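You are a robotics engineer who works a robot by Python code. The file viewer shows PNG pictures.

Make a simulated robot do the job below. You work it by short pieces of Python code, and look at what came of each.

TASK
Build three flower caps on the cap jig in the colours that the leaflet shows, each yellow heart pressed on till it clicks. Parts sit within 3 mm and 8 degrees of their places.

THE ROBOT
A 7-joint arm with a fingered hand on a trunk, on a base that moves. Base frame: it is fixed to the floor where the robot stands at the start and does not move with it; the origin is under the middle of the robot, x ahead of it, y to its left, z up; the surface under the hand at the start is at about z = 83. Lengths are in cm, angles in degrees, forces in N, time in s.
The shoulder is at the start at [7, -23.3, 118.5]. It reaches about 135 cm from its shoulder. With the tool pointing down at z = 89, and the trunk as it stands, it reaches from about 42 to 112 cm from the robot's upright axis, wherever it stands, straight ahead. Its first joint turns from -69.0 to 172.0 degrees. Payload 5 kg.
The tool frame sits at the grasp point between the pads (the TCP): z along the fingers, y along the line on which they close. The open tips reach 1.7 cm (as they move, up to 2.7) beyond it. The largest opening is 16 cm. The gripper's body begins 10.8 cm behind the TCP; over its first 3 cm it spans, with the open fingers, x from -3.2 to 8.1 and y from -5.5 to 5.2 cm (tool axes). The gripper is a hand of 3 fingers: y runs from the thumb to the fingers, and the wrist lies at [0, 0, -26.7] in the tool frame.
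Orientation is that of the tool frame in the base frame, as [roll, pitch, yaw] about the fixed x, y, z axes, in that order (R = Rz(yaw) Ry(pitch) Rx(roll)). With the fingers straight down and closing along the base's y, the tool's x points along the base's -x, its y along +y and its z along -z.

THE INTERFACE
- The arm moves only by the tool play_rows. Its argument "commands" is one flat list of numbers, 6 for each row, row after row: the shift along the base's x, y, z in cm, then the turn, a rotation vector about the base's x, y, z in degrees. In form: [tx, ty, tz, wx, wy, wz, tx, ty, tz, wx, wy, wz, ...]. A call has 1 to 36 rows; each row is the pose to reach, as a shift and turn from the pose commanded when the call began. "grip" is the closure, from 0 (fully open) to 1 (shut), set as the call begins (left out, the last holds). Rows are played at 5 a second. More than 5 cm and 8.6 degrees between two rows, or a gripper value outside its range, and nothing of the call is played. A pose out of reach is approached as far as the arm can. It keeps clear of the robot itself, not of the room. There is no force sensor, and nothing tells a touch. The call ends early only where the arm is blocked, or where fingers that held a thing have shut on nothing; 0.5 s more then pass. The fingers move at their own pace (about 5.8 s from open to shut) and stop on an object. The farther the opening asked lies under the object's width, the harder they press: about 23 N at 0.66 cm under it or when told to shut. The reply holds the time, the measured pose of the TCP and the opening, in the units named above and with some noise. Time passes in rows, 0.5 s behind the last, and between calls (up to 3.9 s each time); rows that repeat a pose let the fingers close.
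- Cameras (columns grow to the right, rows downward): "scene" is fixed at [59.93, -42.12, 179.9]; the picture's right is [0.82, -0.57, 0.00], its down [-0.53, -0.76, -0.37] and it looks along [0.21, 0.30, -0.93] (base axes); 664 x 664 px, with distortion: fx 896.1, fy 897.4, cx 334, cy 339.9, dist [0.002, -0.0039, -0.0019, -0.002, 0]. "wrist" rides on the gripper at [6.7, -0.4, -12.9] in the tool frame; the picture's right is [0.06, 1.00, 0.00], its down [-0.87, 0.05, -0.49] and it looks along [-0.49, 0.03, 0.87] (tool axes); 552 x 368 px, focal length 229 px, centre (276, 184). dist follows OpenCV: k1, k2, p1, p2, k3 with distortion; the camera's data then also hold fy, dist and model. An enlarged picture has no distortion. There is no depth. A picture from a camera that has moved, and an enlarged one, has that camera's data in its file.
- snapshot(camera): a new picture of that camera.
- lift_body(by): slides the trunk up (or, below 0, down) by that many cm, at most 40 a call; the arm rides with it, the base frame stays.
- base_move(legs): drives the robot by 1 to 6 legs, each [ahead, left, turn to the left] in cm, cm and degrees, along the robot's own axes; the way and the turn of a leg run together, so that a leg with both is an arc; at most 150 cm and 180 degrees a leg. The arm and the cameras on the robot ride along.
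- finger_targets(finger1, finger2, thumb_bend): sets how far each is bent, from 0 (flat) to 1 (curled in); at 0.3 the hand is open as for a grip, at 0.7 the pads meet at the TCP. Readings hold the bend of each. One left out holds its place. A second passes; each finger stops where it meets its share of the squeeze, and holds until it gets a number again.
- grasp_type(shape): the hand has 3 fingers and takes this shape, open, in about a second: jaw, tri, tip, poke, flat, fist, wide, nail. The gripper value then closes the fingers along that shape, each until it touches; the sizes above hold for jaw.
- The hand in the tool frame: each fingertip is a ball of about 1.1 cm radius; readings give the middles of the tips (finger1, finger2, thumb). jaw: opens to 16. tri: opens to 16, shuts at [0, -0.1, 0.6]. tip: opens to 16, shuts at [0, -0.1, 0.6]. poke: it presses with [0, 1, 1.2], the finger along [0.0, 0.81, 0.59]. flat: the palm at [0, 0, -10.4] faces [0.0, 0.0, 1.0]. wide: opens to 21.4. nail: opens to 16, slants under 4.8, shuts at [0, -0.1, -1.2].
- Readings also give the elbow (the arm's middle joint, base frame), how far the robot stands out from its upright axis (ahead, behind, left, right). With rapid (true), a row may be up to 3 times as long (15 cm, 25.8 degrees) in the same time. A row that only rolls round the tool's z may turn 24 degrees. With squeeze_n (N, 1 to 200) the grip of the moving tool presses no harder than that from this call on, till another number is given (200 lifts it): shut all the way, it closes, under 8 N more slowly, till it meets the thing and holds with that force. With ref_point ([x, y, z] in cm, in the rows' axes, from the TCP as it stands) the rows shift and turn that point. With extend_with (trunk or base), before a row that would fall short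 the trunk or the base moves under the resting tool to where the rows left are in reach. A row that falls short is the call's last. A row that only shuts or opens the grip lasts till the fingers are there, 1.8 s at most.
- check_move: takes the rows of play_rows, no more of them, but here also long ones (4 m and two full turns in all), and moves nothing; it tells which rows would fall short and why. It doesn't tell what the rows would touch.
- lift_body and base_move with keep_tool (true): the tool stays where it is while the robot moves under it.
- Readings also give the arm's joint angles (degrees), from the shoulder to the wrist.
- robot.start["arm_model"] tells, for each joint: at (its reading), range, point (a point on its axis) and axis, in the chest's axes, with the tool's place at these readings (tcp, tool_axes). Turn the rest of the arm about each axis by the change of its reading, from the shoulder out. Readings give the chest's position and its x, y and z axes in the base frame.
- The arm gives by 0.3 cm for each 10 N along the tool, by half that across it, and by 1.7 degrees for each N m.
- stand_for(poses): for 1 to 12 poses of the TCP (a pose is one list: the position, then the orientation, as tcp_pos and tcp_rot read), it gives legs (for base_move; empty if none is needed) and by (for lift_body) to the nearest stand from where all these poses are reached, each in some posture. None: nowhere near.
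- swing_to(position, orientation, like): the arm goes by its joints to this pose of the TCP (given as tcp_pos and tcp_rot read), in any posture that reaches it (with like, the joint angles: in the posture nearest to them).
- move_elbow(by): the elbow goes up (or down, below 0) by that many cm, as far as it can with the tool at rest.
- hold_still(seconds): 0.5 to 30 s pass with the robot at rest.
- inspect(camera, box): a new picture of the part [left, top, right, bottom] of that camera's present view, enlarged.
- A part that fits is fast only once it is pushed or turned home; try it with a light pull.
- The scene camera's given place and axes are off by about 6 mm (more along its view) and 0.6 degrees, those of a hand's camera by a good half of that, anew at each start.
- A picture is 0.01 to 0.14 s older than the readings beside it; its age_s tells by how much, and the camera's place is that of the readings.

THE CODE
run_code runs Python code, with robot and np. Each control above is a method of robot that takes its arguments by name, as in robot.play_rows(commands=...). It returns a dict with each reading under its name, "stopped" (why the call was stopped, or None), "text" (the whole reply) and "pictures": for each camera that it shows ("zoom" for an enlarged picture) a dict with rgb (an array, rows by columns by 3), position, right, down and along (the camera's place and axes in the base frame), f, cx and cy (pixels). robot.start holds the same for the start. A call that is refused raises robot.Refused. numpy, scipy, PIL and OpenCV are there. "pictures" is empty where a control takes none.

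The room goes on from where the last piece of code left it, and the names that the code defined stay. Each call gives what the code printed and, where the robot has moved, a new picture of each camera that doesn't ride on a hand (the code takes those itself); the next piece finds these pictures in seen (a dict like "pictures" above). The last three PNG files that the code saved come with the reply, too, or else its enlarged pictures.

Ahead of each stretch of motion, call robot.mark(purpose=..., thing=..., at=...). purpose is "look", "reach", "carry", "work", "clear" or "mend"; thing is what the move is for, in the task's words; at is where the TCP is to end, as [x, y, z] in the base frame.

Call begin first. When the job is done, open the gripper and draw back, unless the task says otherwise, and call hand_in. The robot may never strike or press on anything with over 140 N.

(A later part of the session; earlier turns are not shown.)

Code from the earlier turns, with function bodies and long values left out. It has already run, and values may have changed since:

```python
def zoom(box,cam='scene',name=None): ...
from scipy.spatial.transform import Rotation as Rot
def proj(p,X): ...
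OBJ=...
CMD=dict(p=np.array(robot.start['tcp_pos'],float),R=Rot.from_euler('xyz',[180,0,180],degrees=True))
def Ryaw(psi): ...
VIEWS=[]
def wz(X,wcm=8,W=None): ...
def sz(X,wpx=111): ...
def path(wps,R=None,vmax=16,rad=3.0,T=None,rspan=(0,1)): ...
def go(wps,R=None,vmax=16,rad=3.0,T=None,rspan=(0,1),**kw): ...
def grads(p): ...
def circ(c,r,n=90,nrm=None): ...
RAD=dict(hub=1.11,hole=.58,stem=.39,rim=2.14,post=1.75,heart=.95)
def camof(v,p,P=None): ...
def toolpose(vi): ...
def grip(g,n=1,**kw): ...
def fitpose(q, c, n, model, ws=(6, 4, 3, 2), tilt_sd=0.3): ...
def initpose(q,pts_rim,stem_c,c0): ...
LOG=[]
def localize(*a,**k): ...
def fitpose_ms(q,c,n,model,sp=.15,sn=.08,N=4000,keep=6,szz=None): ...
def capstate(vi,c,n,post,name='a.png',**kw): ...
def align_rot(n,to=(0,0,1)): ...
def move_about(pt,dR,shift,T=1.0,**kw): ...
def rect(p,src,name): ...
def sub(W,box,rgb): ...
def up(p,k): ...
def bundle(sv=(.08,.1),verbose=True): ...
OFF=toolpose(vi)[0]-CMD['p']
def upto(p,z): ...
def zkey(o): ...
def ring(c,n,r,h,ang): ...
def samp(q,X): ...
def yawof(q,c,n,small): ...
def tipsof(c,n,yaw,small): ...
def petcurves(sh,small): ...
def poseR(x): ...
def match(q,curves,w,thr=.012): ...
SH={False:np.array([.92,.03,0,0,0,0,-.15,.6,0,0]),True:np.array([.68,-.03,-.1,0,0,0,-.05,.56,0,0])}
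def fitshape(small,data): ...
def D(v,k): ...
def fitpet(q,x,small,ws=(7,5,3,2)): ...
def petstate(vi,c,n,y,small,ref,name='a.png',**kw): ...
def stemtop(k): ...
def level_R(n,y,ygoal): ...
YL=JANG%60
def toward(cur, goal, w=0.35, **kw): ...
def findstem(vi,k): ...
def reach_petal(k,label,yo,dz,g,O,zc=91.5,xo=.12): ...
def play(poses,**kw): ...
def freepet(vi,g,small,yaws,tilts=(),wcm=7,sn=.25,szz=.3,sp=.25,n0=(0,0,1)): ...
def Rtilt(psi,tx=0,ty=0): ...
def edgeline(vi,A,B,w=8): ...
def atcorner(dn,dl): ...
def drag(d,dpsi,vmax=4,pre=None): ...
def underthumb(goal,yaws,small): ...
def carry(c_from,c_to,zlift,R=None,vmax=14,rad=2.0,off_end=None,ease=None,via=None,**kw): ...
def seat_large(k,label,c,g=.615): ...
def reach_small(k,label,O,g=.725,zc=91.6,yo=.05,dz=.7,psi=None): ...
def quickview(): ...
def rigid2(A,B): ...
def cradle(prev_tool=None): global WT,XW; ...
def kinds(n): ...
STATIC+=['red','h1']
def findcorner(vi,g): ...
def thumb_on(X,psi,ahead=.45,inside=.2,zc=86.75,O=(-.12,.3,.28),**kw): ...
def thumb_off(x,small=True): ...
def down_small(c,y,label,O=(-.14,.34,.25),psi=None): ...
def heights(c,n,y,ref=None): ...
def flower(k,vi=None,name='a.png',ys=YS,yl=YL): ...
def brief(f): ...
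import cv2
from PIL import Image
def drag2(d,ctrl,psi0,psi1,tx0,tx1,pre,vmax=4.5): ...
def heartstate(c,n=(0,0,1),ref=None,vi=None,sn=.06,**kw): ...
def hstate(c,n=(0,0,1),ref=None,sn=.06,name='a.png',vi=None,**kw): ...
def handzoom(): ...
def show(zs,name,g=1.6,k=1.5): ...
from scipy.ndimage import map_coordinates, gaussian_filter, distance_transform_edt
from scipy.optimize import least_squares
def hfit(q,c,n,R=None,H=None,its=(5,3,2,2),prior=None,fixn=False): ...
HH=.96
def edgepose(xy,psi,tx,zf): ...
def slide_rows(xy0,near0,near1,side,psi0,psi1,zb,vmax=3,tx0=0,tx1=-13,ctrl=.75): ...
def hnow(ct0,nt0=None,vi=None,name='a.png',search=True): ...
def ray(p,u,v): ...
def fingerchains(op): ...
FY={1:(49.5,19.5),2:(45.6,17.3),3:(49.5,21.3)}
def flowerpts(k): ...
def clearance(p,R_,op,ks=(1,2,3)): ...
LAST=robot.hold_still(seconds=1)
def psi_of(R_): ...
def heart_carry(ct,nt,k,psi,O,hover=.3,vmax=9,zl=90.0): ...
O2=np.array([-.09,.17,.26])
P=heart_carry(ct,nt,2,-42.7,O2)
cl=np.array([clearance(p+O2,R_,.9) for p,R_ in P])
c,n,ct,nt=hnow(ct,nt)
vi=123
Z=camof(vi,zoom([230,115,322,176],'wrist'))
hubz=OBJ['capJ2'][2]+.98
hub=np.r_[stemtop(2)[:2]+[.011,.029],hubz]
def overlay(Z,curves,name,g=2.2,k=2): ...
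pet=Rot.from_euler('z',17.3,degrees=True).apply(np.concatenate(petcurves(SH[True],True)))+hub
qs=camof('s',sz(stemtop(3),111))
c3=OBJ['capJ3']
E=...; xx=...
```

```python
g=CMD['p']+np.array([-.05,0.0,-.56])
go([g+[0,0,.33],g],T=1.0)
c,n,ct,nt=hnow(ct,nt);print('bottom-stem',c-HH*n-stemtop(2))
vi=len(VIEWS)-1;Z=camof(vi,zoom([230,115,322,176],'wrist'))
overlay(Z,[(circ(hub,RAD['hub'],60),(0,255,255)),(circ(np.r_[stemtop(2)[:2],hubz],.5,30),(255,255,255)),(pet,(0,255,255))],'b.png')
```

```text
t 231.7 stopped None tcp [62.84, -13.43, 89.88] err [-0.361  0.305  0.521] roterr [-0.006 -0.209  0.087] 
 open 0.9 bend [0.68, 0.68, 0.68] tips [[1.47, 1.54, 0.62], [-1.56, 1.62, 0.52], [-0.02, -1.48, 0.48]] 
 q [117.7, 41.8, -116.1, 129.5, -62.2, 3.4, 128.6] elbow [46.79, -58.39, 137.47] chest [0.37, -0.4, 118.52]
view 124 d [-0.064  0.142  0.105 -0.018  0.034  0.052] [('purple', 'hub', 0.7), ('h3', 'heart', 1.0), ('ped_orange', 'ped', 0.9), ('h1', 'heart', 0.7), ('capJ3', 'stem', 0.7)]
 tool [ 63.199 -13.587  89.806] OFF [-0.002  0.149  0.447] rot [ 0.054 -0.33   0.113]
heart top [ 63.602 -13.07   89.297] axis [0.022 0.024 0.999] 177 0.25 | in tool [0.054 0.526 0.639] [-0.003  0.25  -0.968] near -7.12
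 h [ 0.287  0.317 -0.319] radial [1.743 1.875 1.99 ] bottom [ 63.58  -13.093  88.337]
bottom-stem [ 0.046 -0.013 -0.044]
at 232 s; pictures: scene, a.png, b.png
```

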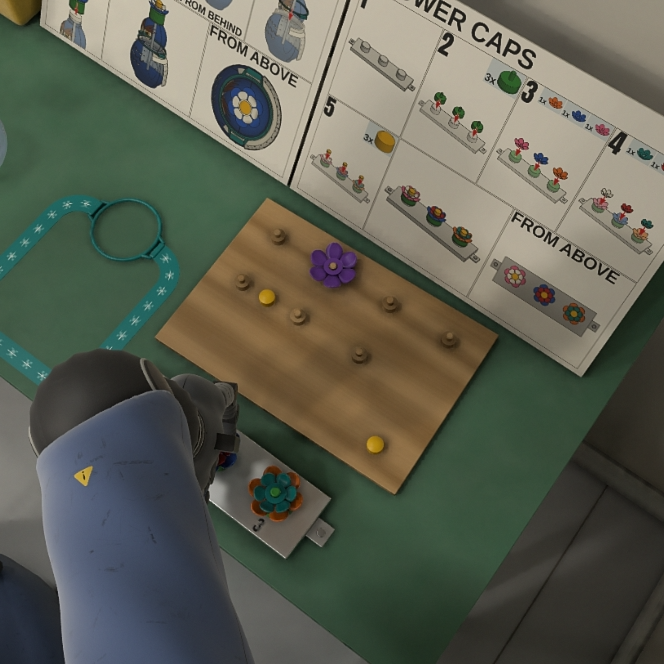

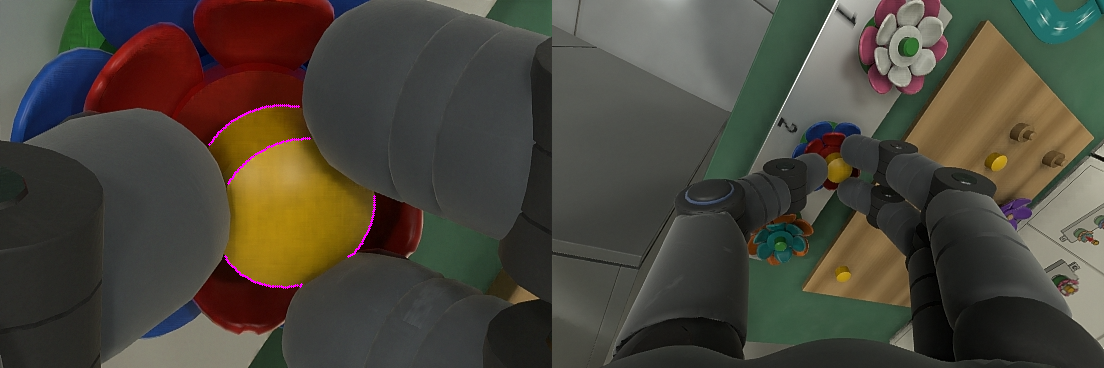

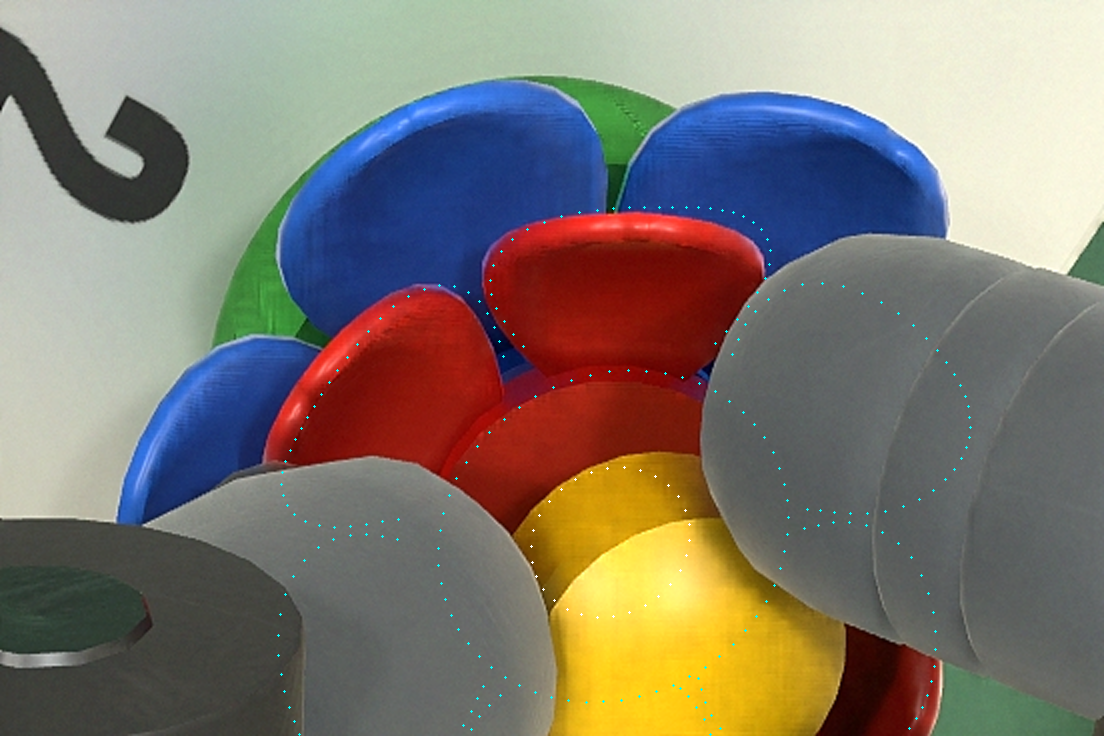

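```python
robot.mark(purpose='clear',thing='yellow heart',at=list(map(float,CMD['p']+OFF)))
grip(.895)
vi=localize();tp,tR=toolpose(vi)
for dz in (0,-.3,-.6):
    c_,n_,ct_,nt_=hnow(tR.inv().apply(stemtop(2)+[0,0,HH+dz]-tp),vi=vi);print('bottom-stem',c_-HH*n_-stemtop(2))
Z=camof(vi,zoom([230,115,322,176],'wrist'))
overlay(Z,[(circ(hub,RAD['hub'],60),(0,255,255)),(pet,(0,255,255))],'b.png')
```

```text
t 233.0 stopped None tcp [62.89, -13.38, 89.86] err [-0.311  0.355  0.501] roterr [ 0.068 -0.277  0.087] 
 open 1.65 bend [0.66, 0.66, 0.67] tips [[1.53, 1.83, 0.61], [-1.52, 1.9, 0.6], [0.01, -1.65, 0.36]] 
 q [117.7, 41.8, -116.1, 129.5, -62.1, 3.3, 128.6] elbow [46.79, -58.39, 137.47] chest [0.39, -0.39, 118.51]
 drop h1 heart 2.3
view 125 d [ 0.06  -0.125  0.019 -0.426 -0.167  0.204] [('h3', 'heart', 0.8), ('ped_orange', 'ped', 0.4), ('capJ1', 'stem', 1.0), ('capJ3', 'stem', 1.3)]
 tool [ 63.147 -13.358  89.806] OFF [-0.054  0.377  0.447] rot [-0.171 -0.602 -0.201]
heart top [ 63.421 -13.143  88.729] axis [-0.077 -0.073  0.994] 272 0.23 | in tool [-0.045  0.1    1.126] [-0.002  0.114 -0.993] near -7.19
 h [0.717 0.731 0.472] radial [2.267 2.258 1.817] bottom [ 63.495 -13.073  87.775]
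bottom-stem [-0.039  0.008 -0.606]
heart top [ 63.422 -13.143  88.729] axis [-0.077 -0.073  0.994] 272 0.23 | in tool [-0.045  0.101  1.127] [-0.002  0.114 -0.993] near -7.19
 h [0.717 0.731 0.473] radial [2.268 2.258 1.817] bottom [ 63.496 -13.073  87.774]
bottom-stem [-0.038  0.008 -0.607]
heart top [ 63.421 -13.143  88.729] axis [-0.077 -0.073  0.994] 272 0.23 | in tool [-0.045  0.1    1.126] [-0.002  0.114 -0.993] near -7.19
 h [0.717 0.731 0.472] radial [2.268 2.258 1.817] bottom [ 63.495 -13.072  87.775]
bottom-stem [-0.038  0.008 -0.606]
at 234 s; pictures: scene, a.png, b.png
```

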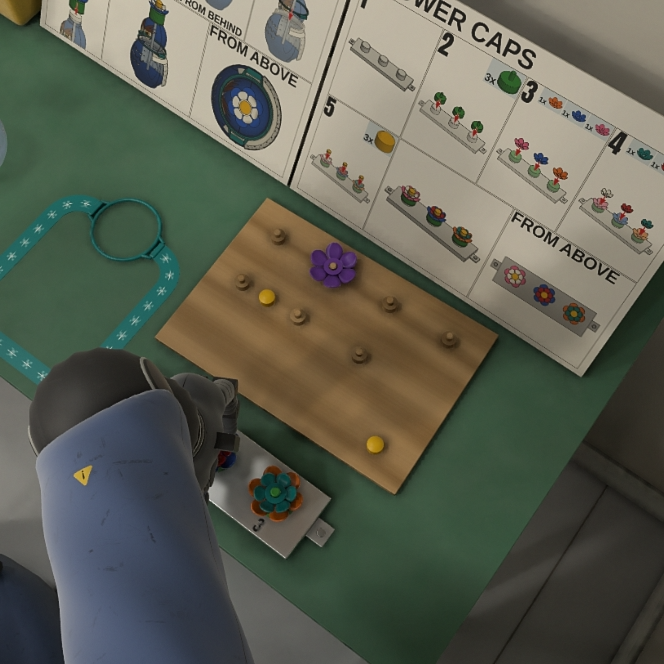

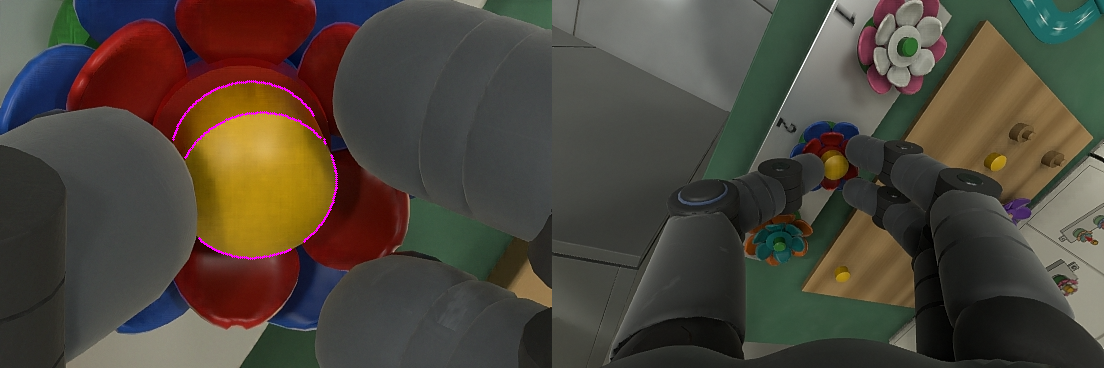

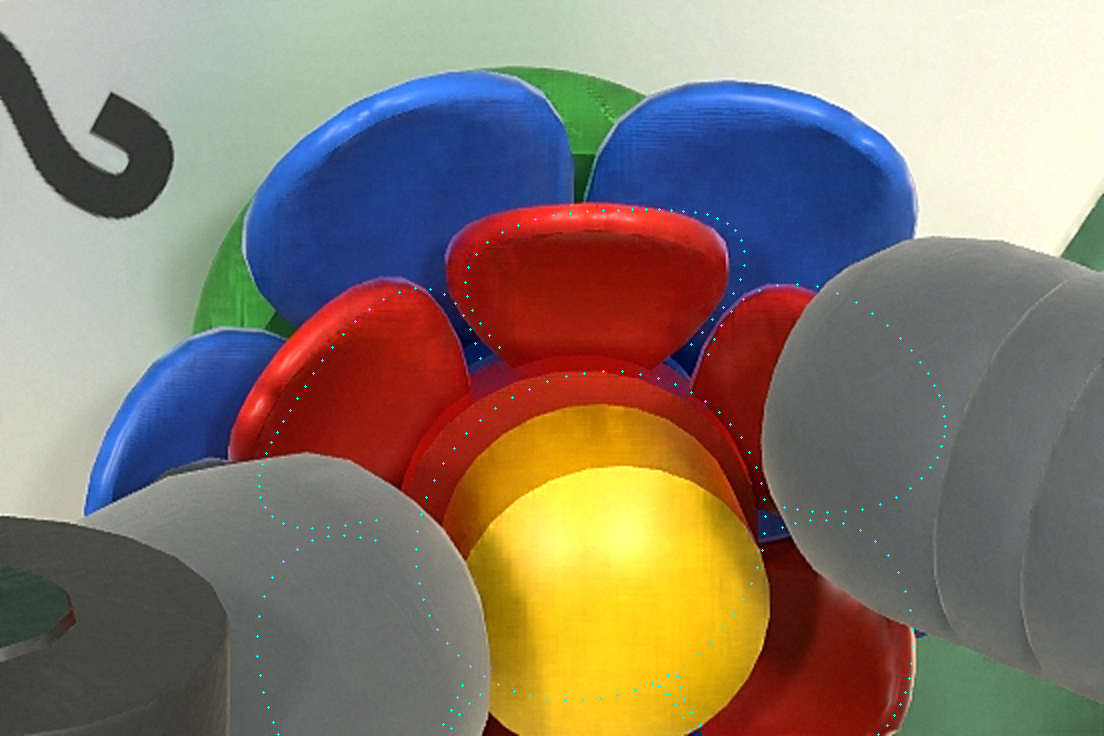

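```python
yd=Ryaw(-42.7).apply([0,1,0]);p0=CMD['p'].copy();R0_=CMD['R']
RP=Rtilt(-42.7,5)
from scipy.spatial.transform import Slerp
sl=Slerp([0,1],Rot.concatenate([R0_,RP]))
P=[(p0+yd*a+[0,0,z],sl(k)) for a,z,k in ((.08,.1,0),(.16,.3,0),(.2,.6,.1),(.3,.95,.35),(.45,1.2,.65),(.6,1.33,.88),(.7,1.38,1))]
robot.mark(purpose='reach',thing='yellow heart',at=list(map(float,stemtop(2)+2.5*yd+[0,0,2.2])))
play(P)
vi=localize();tp,tR=toolpose(vi)
def hrel(k,vi=None,dz=-.65,name='a.png'):
    if vi is None: vi=localize()
    tp,tR=toolpose(vi);c0=stemtop(k)+[0,0,HH+dz]
    Z=camof(vi,wz(c0-[0,0,.5],6.5));best=None
    for dx in (0,-.12,.12):
        for dy in (0,-.12,.12):
            r=hfit(Z,c0+[dx,dy,0],[0,0,1],its=(7,5,3,2,2));sc=len(r[2])/(1+2*r[3])
            if best is None or sc>best[0]: best=(sc,r)
    c2,n2,E,rms,sd=best[1]
    hub=OBJ['capJ%d'%k]+[0,0,.98]
    xs,Es=fitring(Z,np.r_[hub,0,0,FY[k][1]],True);xl,El=fitring(Z,np.r_[hub-[0,0,.48],0,0,FY[k][0]],False)
    print('heart bottom-stem',c2-HH*n2-stemtop(k),'axis',n2,len(E),round(rms,2))
    print('small',xs[:3]-hub,xs[3:],len(Es),' large',xl[:3]-hub,xl[3:],len(El),' heart bottom - hub',c2-HH*n2-xs[:3])
    overlay(Z,[],name,1.7);im=np.array(Image.open(name))
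    for u,v in np.vstack([E[::3],Es,El]): cv2.circle(im,(int(u*2+1),int(v*2+1)),1,(0,255,255),-1)
    Image.fromarray(im).save(name)
    return c2,n2,xs,xl
def fitring(q,x,small,spread=(0,-4,4)):
    base=petcurves(SH[small],small);rmin=1.75 if small else 2.35
    keep=[np.hypot(C[:,0],C[:,1])>rmin for C in base]
    Pm=np.concatenate(base);keep=np.concatenate(keep);grads(q);best=None
    s=gaussian_filter(np.array(q['rgb']).astype(float),(1.5,1.5,0))
    grey=(s[...,2]>.78*s[...,0])&(s[...,2]>.8*s[...,1])&(s[...,0]>.6*s[...,1])&(s[...,0]>.6*s[...,2])&(s[...,1]>.8*s[...,0])&(s.max(2)<95);D=distance_transform_edt(~grey)
    for dy in spread:
        xx=np.array(x,float);xx[5]+=dy;x0=xx.copy()
        for w in (10,7,5,3,2):
            E,N,ok=match(q,[poseR(xx).apply(C)+xx[:3] for C in base],w);ok=ok&keep&(map_coordinates(D,[E[:,1],E[:,0]],order=1,mode='nearest')>0)
            so=least_squares(lambda z:np.r_[((proj(q,poseR(z).apply(Pm)+z[:3])-E)*N).sum(1)[ok],(z[:5]-x0[:5])/[.15,.15,.15,.05,.05]],xx,loss='cauchy',f_scale=.8,x_scale=[1,1,1,.3,.3,20]);xx=so.x
        Ei=E[ok][abs(so.fun[:ok.sum()])<1.5]
        if best is None or len(Ei)>len(best[1]): best=(xx,Ei)
    return best
c,n,xs,xl=hrel(2,vi)
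```

```text
t 236.2 stopped None tcp [63.38, -13.0, 91.11] err [-0.295  0.221  0.371] roterr [0.068 0.074 0.2  ] 
 open 1.6 bend [0.66, 0.66, 0.66] tips [[1.61, 1.89, 0.55], [-1.48, 1.89, 0.72], [0.03, -2.07, 0.53]] 
 q [119.7, 30.2, -117.6, 120.0, -71.4, 19.1, 128.1] elbow [51.65, -48.77, 142.18] chest [0.43, -0.43, 118.41]
view 126 d [ 0.09  -0.179  0.152 -0.073 -0.13   0.052] [('purple', 'hub', 0.5), ('h3', 'heart', 0.9), ('h1', 'heart', 0.5), ('capJ1', 'stem', 0.2), ('capJ3', 'stem', 0.7)]
 tool [ 63.435 -13.033  91.06 ] OFF [-0.24   0.187  0.322] rot [-0.007 -0.151  0.104]
heart bottom-stem [-0.01  -0.001 -0.696] axis [0.001 0.002 1.   ] 298 0.27
small [-0.001 -0.008 -0.088] [-0.023 -0.005 17.884] 98  large [-0.07   0.014 -0.509] [-0.008 -0.011 45.993] 60  heart bottom - hub [-0.01   0.007  0.149]
at 236 s; pictures: scene, a.png
```

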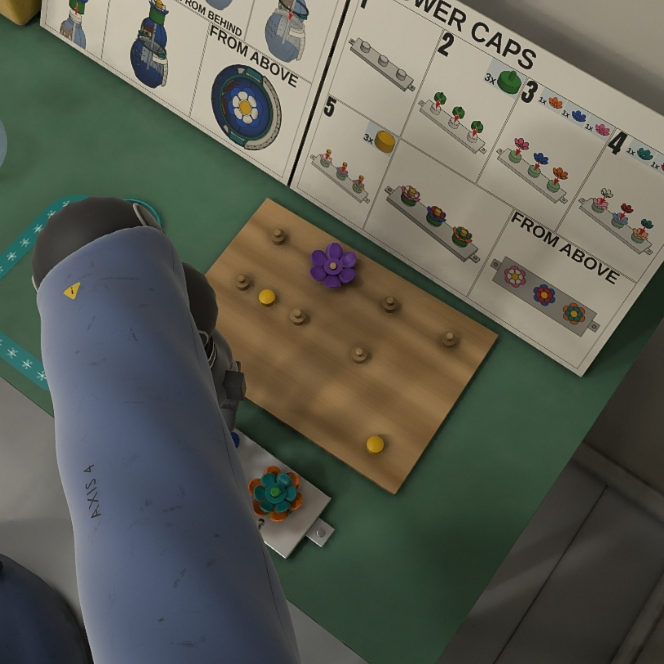

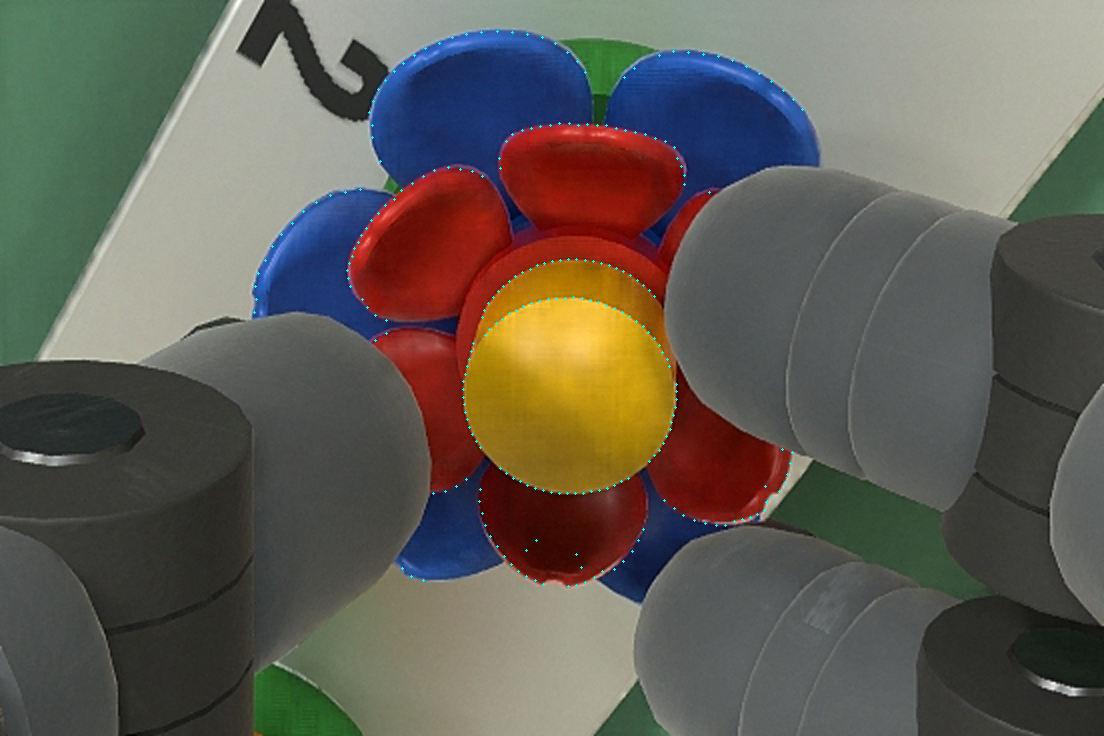

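```python
def gap(k,vi=None,name='b.png'):
    # distance, along the side that faces the camera, from the heart's lower rim to the small hub's rim
    if vi is None: vi=localize()
    tp,tR=toolpose(vi);hub=OBJ['capJ%d'%k]+[0,0,.98];xd=tR.apply([1,0,0]);xd[2]=0;xd/=np.linalg.norm(xd)
    W=camof(vi,VIEWS[vi]['W']);u,v=proj(W,(hub+.9*xd)[None])[0];u,v=int(round(u)),int(round(v))
    Z=camof(vi,zoom([u-46,v-30,u+46,v+31],'wrist'));im=gaussian_filter(np.array(Z['rgb']).astype(float),(.6,.6,0))
    d=np.array(Z['position'])-hub;a0=np.arctan2(d[1],d[0]);rr=np.arange(.6,1.45,.004);prof=0
    for a in a0+np.radians(np.linspace(-18,18,19)):
        uv=proj(Z,hub+np.c_[rr*np.cos(a),rr*np.sin(a),0*rr]);prof=prof+np.stack([map_coordinates(im[...,ch],[uv[:,1],uv[:,0]],order=1) for ch in range(3)],1)/19
    G=np.linalg.norm(np.gradient(prof,axis=0),axis=1);from scipy.signal import find_peaks
    pk,_=find_peaks(G,height=.35,distance=8);print('edges at r',np.round(rr[pk],3),np.round(G[pk],1),'tan view',round((np.hypot(*d[:2])-.93)/d[2],3))
    Image.fromarray(cv2.resize(np.clip(np.array(Z['rgb'])[60:330,76:476]*2.0,0,255).astype(np.uint8),None,fx=2.5,fy=2.5,interpolation=cv2.INTER_CUBIC)).save(name)
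    return vi
gap(2,vi,'a.png')
THP=np.array([0,-2.05,.45])
def press_cmd(k,R_,O,depth,behind=.5):
    yd=R_.apply([0,1,0]);yd[2]=0;yd/=np.linalg.norm(yd)
    return stemtop(k)+[0,0,-.70+HH+.15+1.30-depth]+behind*yd-R_.apply(THP)-O
O=np.array([-.15,.19,.29])
g0=press_cmd(2,RP,O,0);print(g0-CMD['p'])
robot.mark(purpose='work',thing='yellow heart',at=list(map(float,g0+O-[0,0,.15])))
P=path([g0+[0,0,.62],g0+[0,0,.15]],RP,vmax=4,rad=.4)+[(g0-[0,0,z],RP) for z in (.05,.3,.55,.75,.9)]
play(P)
vi=gap(2)
```

```text
edges at r [0.692 0.856 0.912 0.964 1.132 1.224 1.288 1.336] [0.6 0.9 5.7 0.7 5.3 0.9 1.1 0.7] tan view 0.36
[ 1.759  1.848 -0.668]
t 238.6 stopped None tcp [65.3, -11.05, 90.28] err [-0.134  0.323  1.11 ] roterr [-0.514  0.475 -0.   ] 
 open 1.81 bend [0.66, 0.66, 0.65] tips [[1.61, 1.89, 0.55], [-1.48, 1.89, 0.72], [-0.1, -2.03, 0.38]] 
 q [118.4, 27.3, -118.1, 116.2, -71.1, 19.6, 127.3] elbow [53.02, -46.23, 141.63] chest [0.39, -0.37, 118.48]
view 127 d [-0.138  0.03  -0.045 -0.126 -0.153  0.028] [('purple', 'hub', 0.5), ('h3', 'heart', 0.9), ('h1', 'heart', 0.4), ('capJ1', 'stem', 0.2), ('capJ3', 'stem', 0.3)]
 tool [ 65.294 -11.228  90.302] OFF [-0.141  0.145  1.131] rot [-0.587  0.289  0.075]
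edges at r [0.648 0.724 0.78  0.816 0.928 1.072 1.124 1.248 1.304 1.428] [0.5 0.6 0.5 0.5 2.5 2.1 1.6 0.4 1.  0.5] tan view 0.412
at 239 s; pictures: scene, a.png, b.png
```

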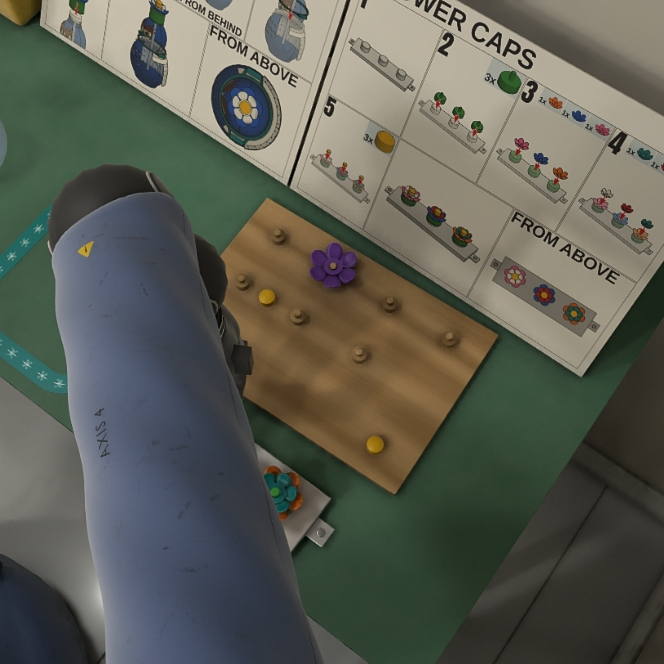

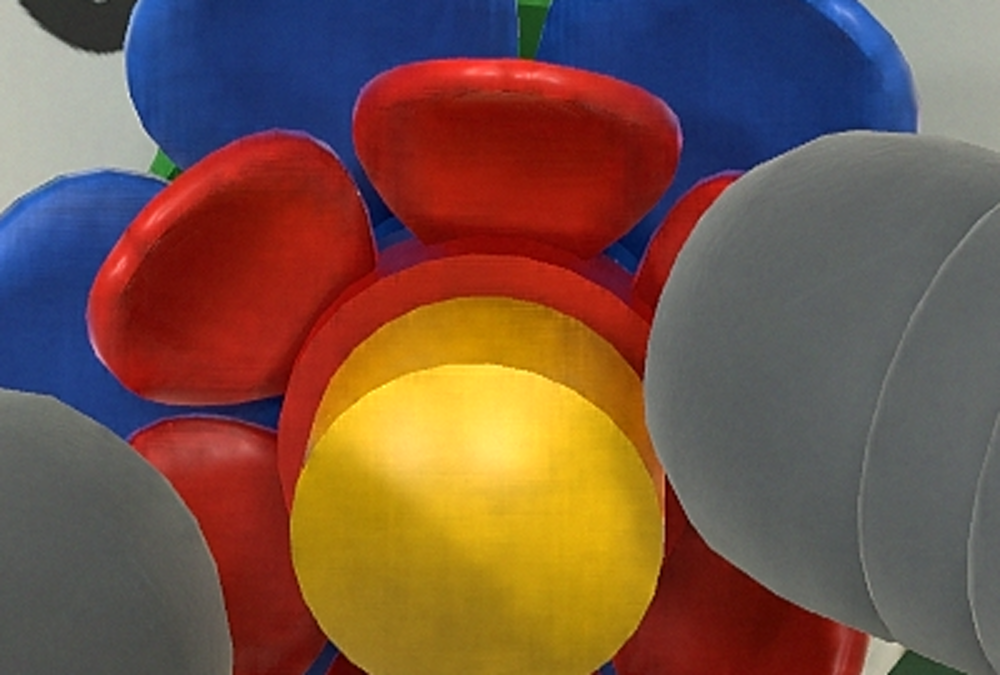

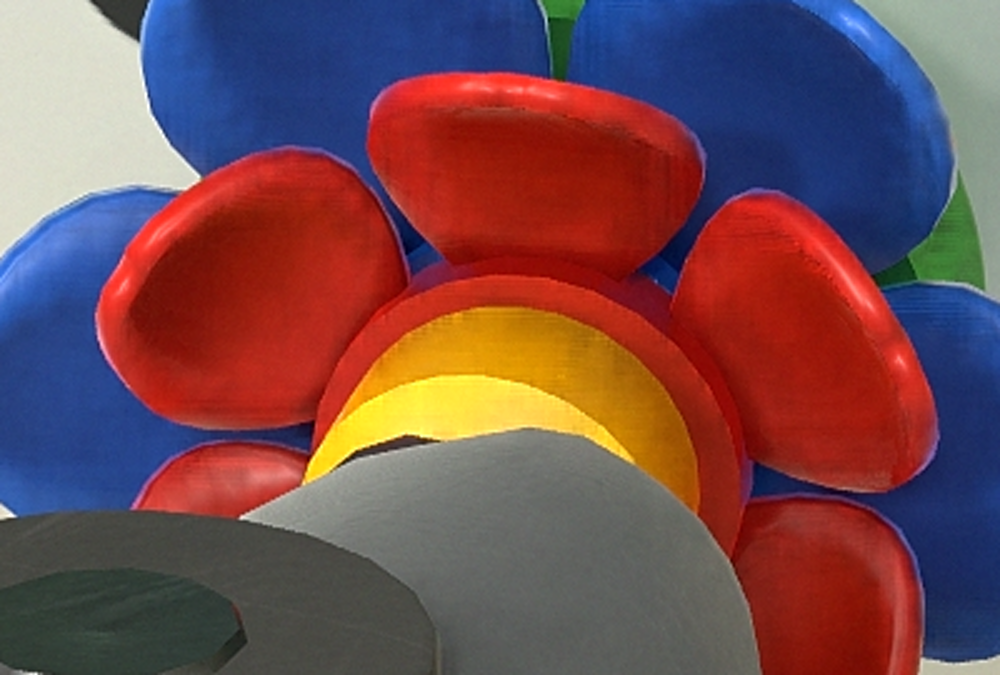

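```python
robot.mark(purpose='clear',thing='yellow heart',at=list(map(float,g0+O+[0,0,1.2])))
xd=Ryaw(-42.7).apply([1,0,0])
play([(g0+[0,0,z]-xd*a,RP) for z,a in ((-.6,0),(-.2,0),(.25,0),(.7,.1),(1.05,.45),(1.25,.9),(1.3,1.2))])
vi=gap(2)
c,n,xs,xl=hrel(2,vi)
```

```text
t 240.3 stopped None tcp [66.14, -11.9, 91.62] err [-0.176  0.287  0.25 ] roterr [ 0.215 -0.062  0.2  ] 
 open 1.63 bend [0.66, 0.66, 0.66] tips [[1.61, 1.89, 0.55], [-1.48, 1.89, 0.72], [-0.02, -2.12, 0.46]] 
 q [119.3, 28.5, -117.6, 115.9, -71.8, 20.2, 125.9] elbow [52.45, -47.11, 141.73] chest [0.62, -0.26, 118.46]
view 128 d [-0.1   -0.007 -0.029 -0.181 -0.05   0.086] [('purple', 'hub', 0.5), ('h3', 'heart', 0.8), ('h1', 'heart', 0.5), ('capJ1', 'stem', 0.2)]
 tool [ 66.119 -11.948  91.673] OFF [-0.197  0.239  0.303] rot [-0.023 -0.204  0.102]
edges at r [0.656 0.696 0.728 0.76  0.828 0.88  0.928 0.964 1.004 1.048 1.092 1.196 1.236 1.292 1.328 1.396] [0.7 0.5 0.4 0.5 0.7 2.5 1.1 0.6 0.4 2.2 1.9 0.6 0.9 0.7 0.6 0.4] tan view 0.319
heart bottom-stem [ 0.105 -0.03  -0.835] axis [-0.001  0.001  1.   ] 293 0.23
small [ 0.138  0.017 -0.007] [ 0.006  0.002 17.465] 121  large [ 0.087 -0.027 -0.615] [-0.01  -0.001 46.214] 78  heart bottom - hub [-0.033 -0.047 -0.072]
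at 240 s; pictures: scene, b.png, a.png
```

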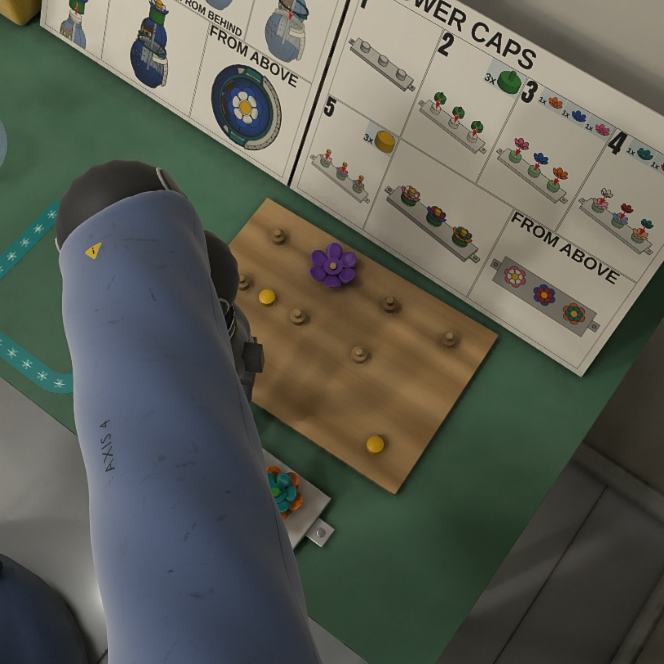

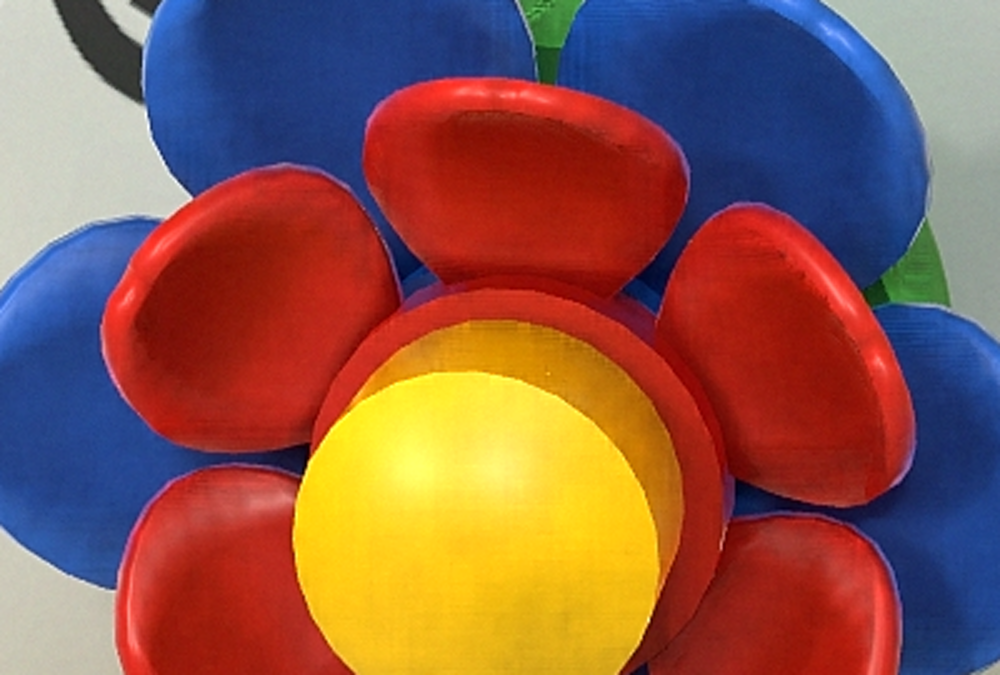

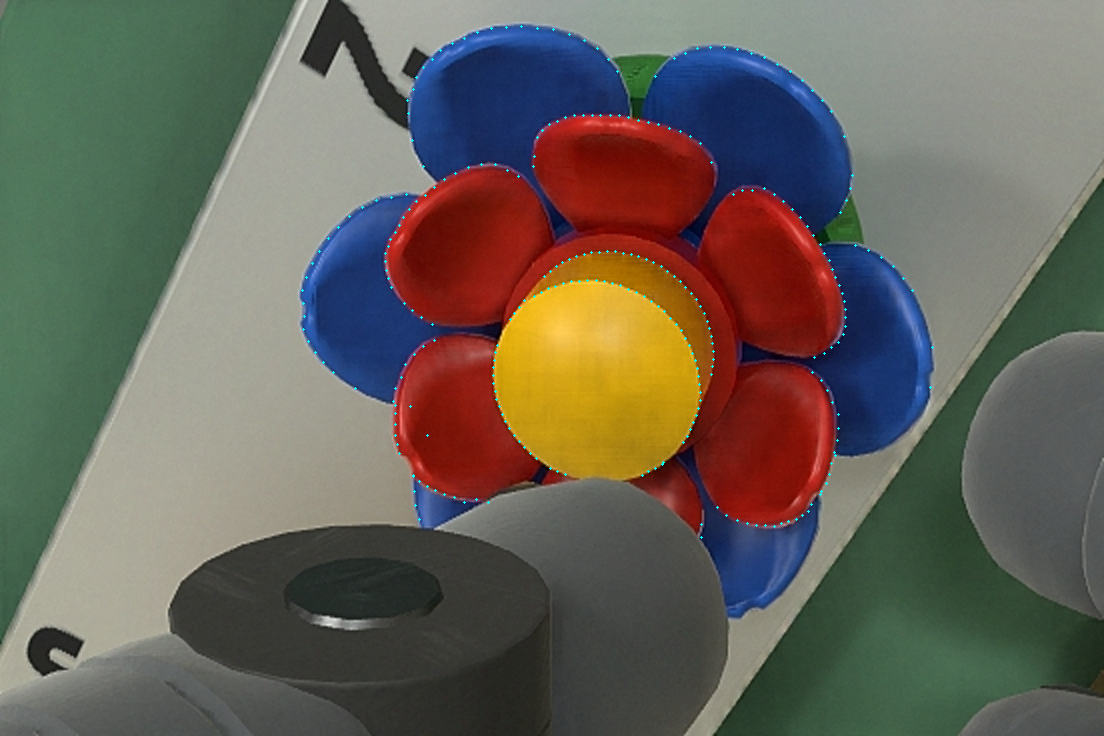

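```python
def tipcols(i):
    im=gaussian_filter(np.array(VIEWS[i]['W']['rgb']).astype(float),(.6,.6,0));return im
ims=[]
for i in (37,38,39,40,64,65,66,108,109):
    im=np.array(VIEWS[i]['W']['rgb'])[115:215,195:355]
    im=cv2.resize(np.clip(im*1.6,0,255).astype(np.uint8),None,fx=3,fy=3,interpolation=cv2.INTER_CUBIC)
    for u in range(0,480,30): cv2.line(im,(u,290),(u,299),(255,255,255),1)
    cv2.putText(im,str(i),(3,14),0,.5,(255,255,255),1);ims.append(im)
    tp,tR=toolpose(i);k=2 if i<50 else 3
    print(i,np.round(tp,2),'psi',round(psi_of(tR),1),'tx',-round(np.degrees(np.arcsin(tR.apply([0,1,0])[2])),1),'seated large hub in tool',tR.inv().apply(OBJ['capJ%d'%k]+[0,0,.5]-tp))
Image.fromarray(np.vstack([np.hstack(ims[k:k+3]) for k in (0,3,6)])).save('a.png')
print([(l['vi'],np.round(l['off'],2)) for l in LOG if l['vi'] in (37,38,39,40,63,64,65,66)])
```

```text
37 [ 63.29 -13.44  89.99] psi -40.8 tx -1.1 seated large hub in tool [0.067 0.378 2.854]
38 [ 63.44 -13.55  89.36] psi -40.8 tx -1.1 seated large hub in tool [0.24  0.375 2.224]
39 [ 63.42 -13.59  88.14] psi -40.8 tx -1.1 seated large hub in tool [0.252 0.438 1.006]
40 [ 63.44 -13.62  88.16] psi -40.8 tx -1.1 seated large hub in tool [0.284 0.449 1.019]
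64 [ 66.31 -21.13  89.16] psi -70.0 tx -0.2 seated large hub in tool [ 0.103 -0.032  1.982]
65 [ 66.29 -21.06  87.9 ] psi -70.1 tx -0.2 seated large hub in tool [ 0.021 -0.035  0.722]
66 [ 66.31 -21.06  87.92] psi -70.0 tx -0.2 seated large hub in tool [ 0.026 -0.048  0.748]
108 [ 66.28 -21.09  89.41] psi -39.4 tx -3.3 seated large hub in tool [ 0.016 -0.117  2.228]
109 [ 66.27 -21.09  89.41] psi -39.4 tx -3.3 seated large hub in tool [ 0.016 -0.118  2.235]
[(37, array([-0.25,  0.19,  0.22])), (38, array([-0.15,  0.11,  0.3 ])), (39, array([-0.13,  0.03,  0.35])), (40, array([-0.12, -0.  ,  0.36])), (63, array([-0.22,  0.08,  0.23])), (64, array([-0.21,  0.17,  0.25])), (65, array([-0.24,  0.2 ,  0.24])), (66, array([-0.22,  0.2 ,  0.27]))]
at 240 s; pictures: a.png
```

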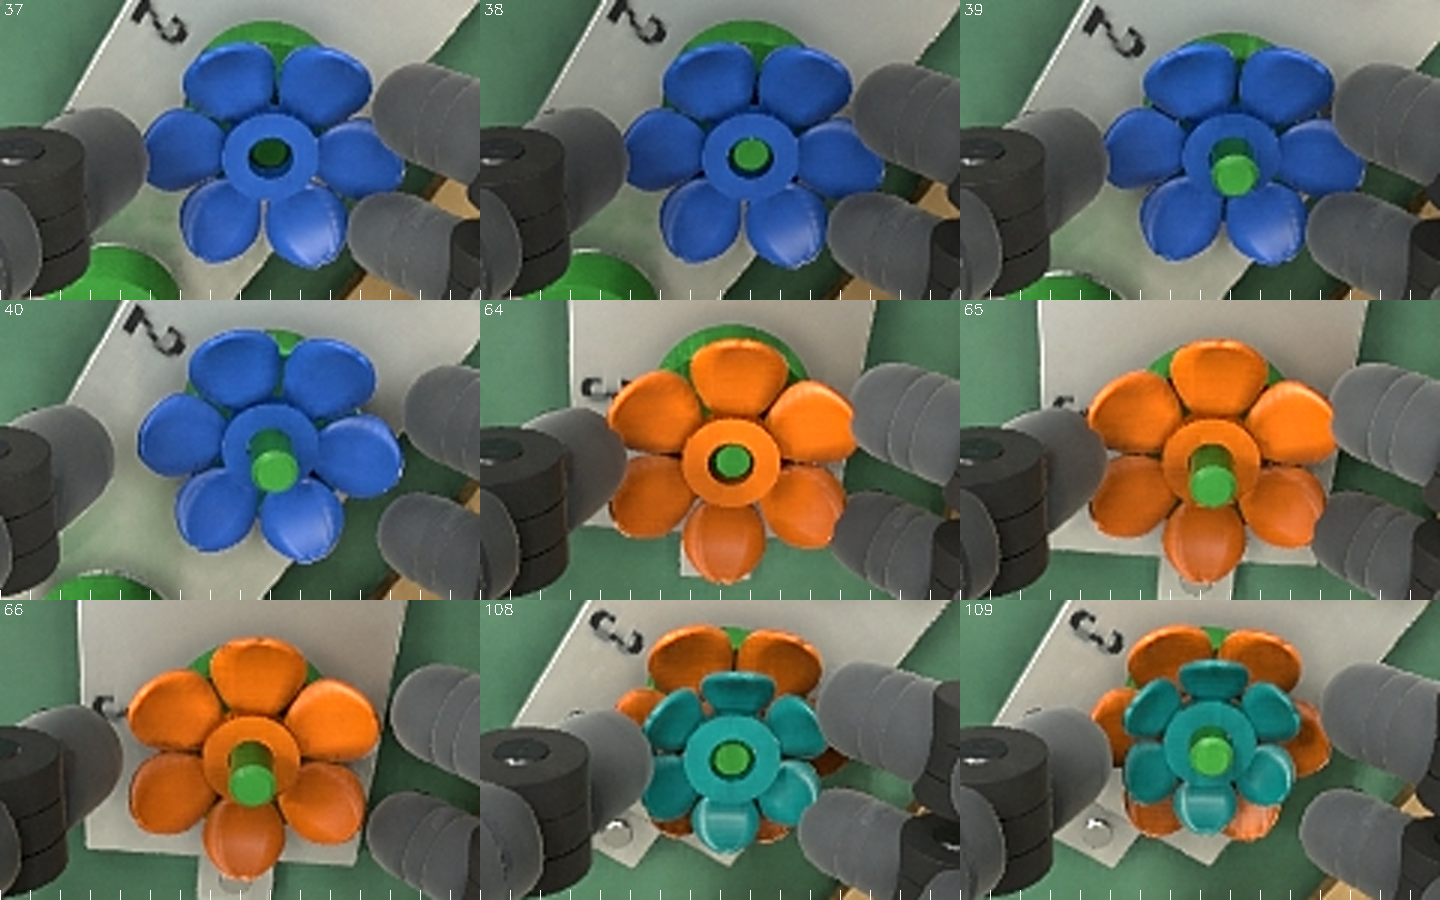

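```python
OBJ['capJ2'][:2]+=[.08,-.02]
def ring_pose(k,yl,O,ct=(.13,.42,.92)):
    R_=Rtilt(yl-90,0);return OBJ['capJ%d'%k]+[0,0,.5]-R_.apply(ct)-O,R_
O=np.array([-.14,.15,.30])
g,Rr=ring_pose(2,46.1,O);print(clearance(g+O,Rr,6.0),clearance(g+O,Rr,4.8))
robot.mark(purpose='reach',thing='blue large petals',at=list(map(float,g+O)))
go([g+[0,0,2.9]],Rr,T=1.4,grip=.62)
assert LAST['opening']>5.5
go([g],Rr,vmax=5)
c,n,xs,xl=hrel(2);tp,tR=toolpose(len(VIEWS)-1);print('large hub in tool',tR.inv().apply(c-[0,0,HH+.42]-tp))
```

```text
[0.44 0.03 0.17] [-0.16 -0.38 -0.2 ]
t 242.2 stopped None tcp [63.41, -13.4, 90.82] err [-0.146  0.243  0.156] roterr [-0.148  0.28   0.3  ] 
 open 5.99 bend [0.55, 0.55, 0.55] tips [[1.49, 4.07, 0.61], [-1.5, 3.99, 0.71], [0.06, -4.22, 0.55]] 
 q [119.6, 33.6, -117.2, 122.7, -68.9, 15.2, 129.7] elbow [50.13, -51.43, 140.87] chest [0.47, -0.39, 118.3]
t 243.8 stopped None tcp [63.31, -13.48, 88.12] err [-0.246  0.163  0.356] roterr [-0.148  0.28   0.3  ] 
 open 5.99 bend [0.55, 0.55, 0.55] tips [[1.49, 4.07, 0.61], [-1.5, 3.99, 0.71], [0.06, -4.22, 0.55]] 
 q [117.1, 33.4, -117.8, 122.6, -68.2, 12.5, 129.7] elbow [51.08, -51.47, 139.15] chest [0.46, -0.39, 118.3]
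view 129 d [-0.035 -0.065  0.031 -0.102 -0.196  0.049] [('purple', 'hub', 0.5), ('h3', 'heart', 0.9), ('h1', 'heart', 0.7), ('capJ1', 'stem', 0.3), ('capJ3', 'stem', 0.5)]
 tool [ 63.448 -13.484  88.096] OFF [-0.108  0.159  0.332] rot [-0.217  0.15   0.149]
heart bottom-stem [ 0.049  0.003 -0.788] axis [0.002 0.    1.   ] 333 0.16
small [ 0.073  0.021 -0.007] [ 0.001  0.01  17.666] 147  large [ 0.047  0.002 -0.602] [-0.011  0.002 46.151] 80  heart bottom - hub [-0.023 -0.018 -0.024]
large hub in tool [0.111 0.433 0.921]
at 244 s; pictures: scene, a.png
```

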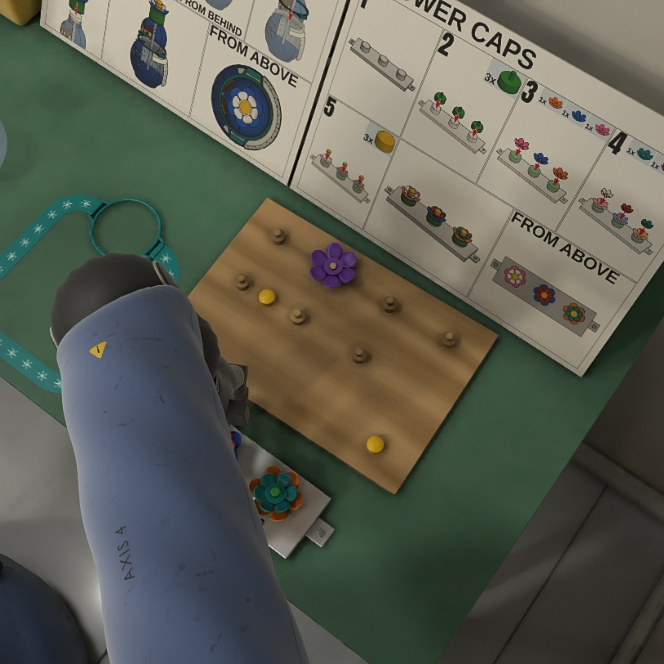

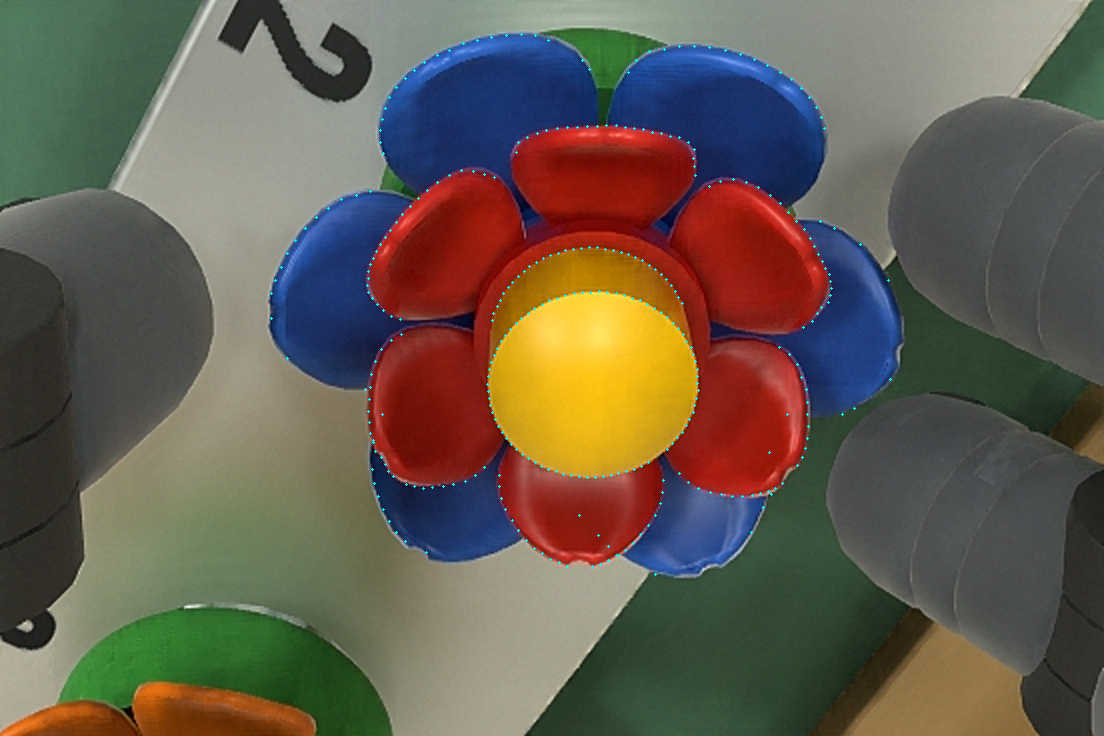

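```python
def capzoom(): return zoom([226,112,334,184],'wrist')
def pulltest(k):
    g=CMD['p'].copy()
    robot.mark(purpose='work',thing='flower cap %d (light pull)'%k,at=list(map(float,g+OFF+[0,0,.4])))
    grip(.706,squeeze_n=2.5);A=capzoom();va=localize();ca=hrel(k,va)
    play([(g+[0,0,z],CMD['R']) for z in (.1,.25,.38,.42)]);B=capzoom();vb=localize();cb=hrel(k,vb)
    Image.fromarray(cv2.resize(np.clip(np.hstack([np.array(A['rgb']),np.array(B['rgb'])])*1.8,0,255).astype(np.uint8),None,fx=1.4,fy=1.4,interpolation=cv2.INTER_CUBIC)).save('b.png')
    for Z in (A,B):
        im=np.array(Z['rgb']).astype(float);m=(im[...,1]>1.5*im[...,0])&(im[...,1]>2*im[...,2]);m=m[:120,270:300]
        print('cap lower edge row',np.mean([np.argmax(m[:,j]) for j in range(30)]))
    print('heart rose',cb[0]-ca[0]);return g
g=pulltest(2)
```

```text
t 244.8 stopped None tcp [63.3, -13.48, 88.13] err [-0.256  0.163  0.366] roterr [-0.148  0.28   0.3  ] 
 open 4.91 bend [0.57, 0.59, 0.58] tips [[1.45, 3.6, 0.67], [-1.44, 3.29, 0.6], [0.06, -3.62, 0.46]] 
 q [117.1, 33.4, -117.8, 122.6, -68.2, 12.5, 129.7] elbow [51.09, -51.5, 139.12] chest [0.46, -0.39, 118.3]
view 130 d [-0.024 -0.069  0.043 -0.104 -0.2    0.048] [('purple', 'hub', 0.4), ('h3', 'heart', 0.9), ('h1', 'heart', 0.6), ('capJ1', 'stem', 0.3), ('capJ3', 'stem', 0.5)]
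 tool [ 63.448 -13.487  88.093] OFF [-0.108  0.156  0.329] rot [-0.215  0.144  0.141]
heart bottom-stem [-0.036 -0.066 -0.788] axis [0.005 0.002 1.   ] 332 0.21
small [-0.027 -0.02   0.042] [ 0.022  0.021 17.839] 144  large [-0.04  -0.055 -0.603] [ 0.011  0.021 46.413] 81  heart bottom - hub [-0.009 -0.045 -0.073]
t 246.1 stopped None tcp [63.18, -13.4, 88.45] err [-0.376  0.243  0.266] roterr [-0.148  0.28   0.3  ] 
 open 4.93 bend [0.58, 0.59, 0.58] tips [[1.53, 3.64, 0.57], [-1.44, 3.29, 0.6], [0.06, -3.62, 0.46]] 
 q [117.9, 33.3, -118.3, 122.7, -67.8, 13.0, 129.9] elbow [50.96, -51.32, 139.91] chest [0.47, -0.38, 118.29]
view 131 d [ 0.017 -0.032  0.084 -0.085 -0.059 -0.059] [('purple', 'hub', 0.5), ('h3', 'heart', 0.8), ('h1', 'heart', 0.7), ('capJ1', 'stem', 0.3), ('capJ3', 'stem', 0.5)]
 tool [ 63.386 -13.485  88.451] OFF [-0.17   0.158  0.267] rot [-0.193  0.176  0.138]
heart bottom-stem [-0.076 -0.044 -0.452] axis [0.012 0.002 1.   ] 333 0.14
small [-0.069 -0.035  0.369] [ 0.024  0.023 17.826] 141  large [-0.087 -0.057 -0.267] [ 0.014  0.02  46.344] 74  heart bottom - hub [-0.006 -0.009 -0.065]
cap lower edge row 70.03333333333333
cap lower edge row 77.03333333333333
heart rose [-0.033  0.021  0.336]
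at 246 s; pictures: scene, a.png, b.png
```

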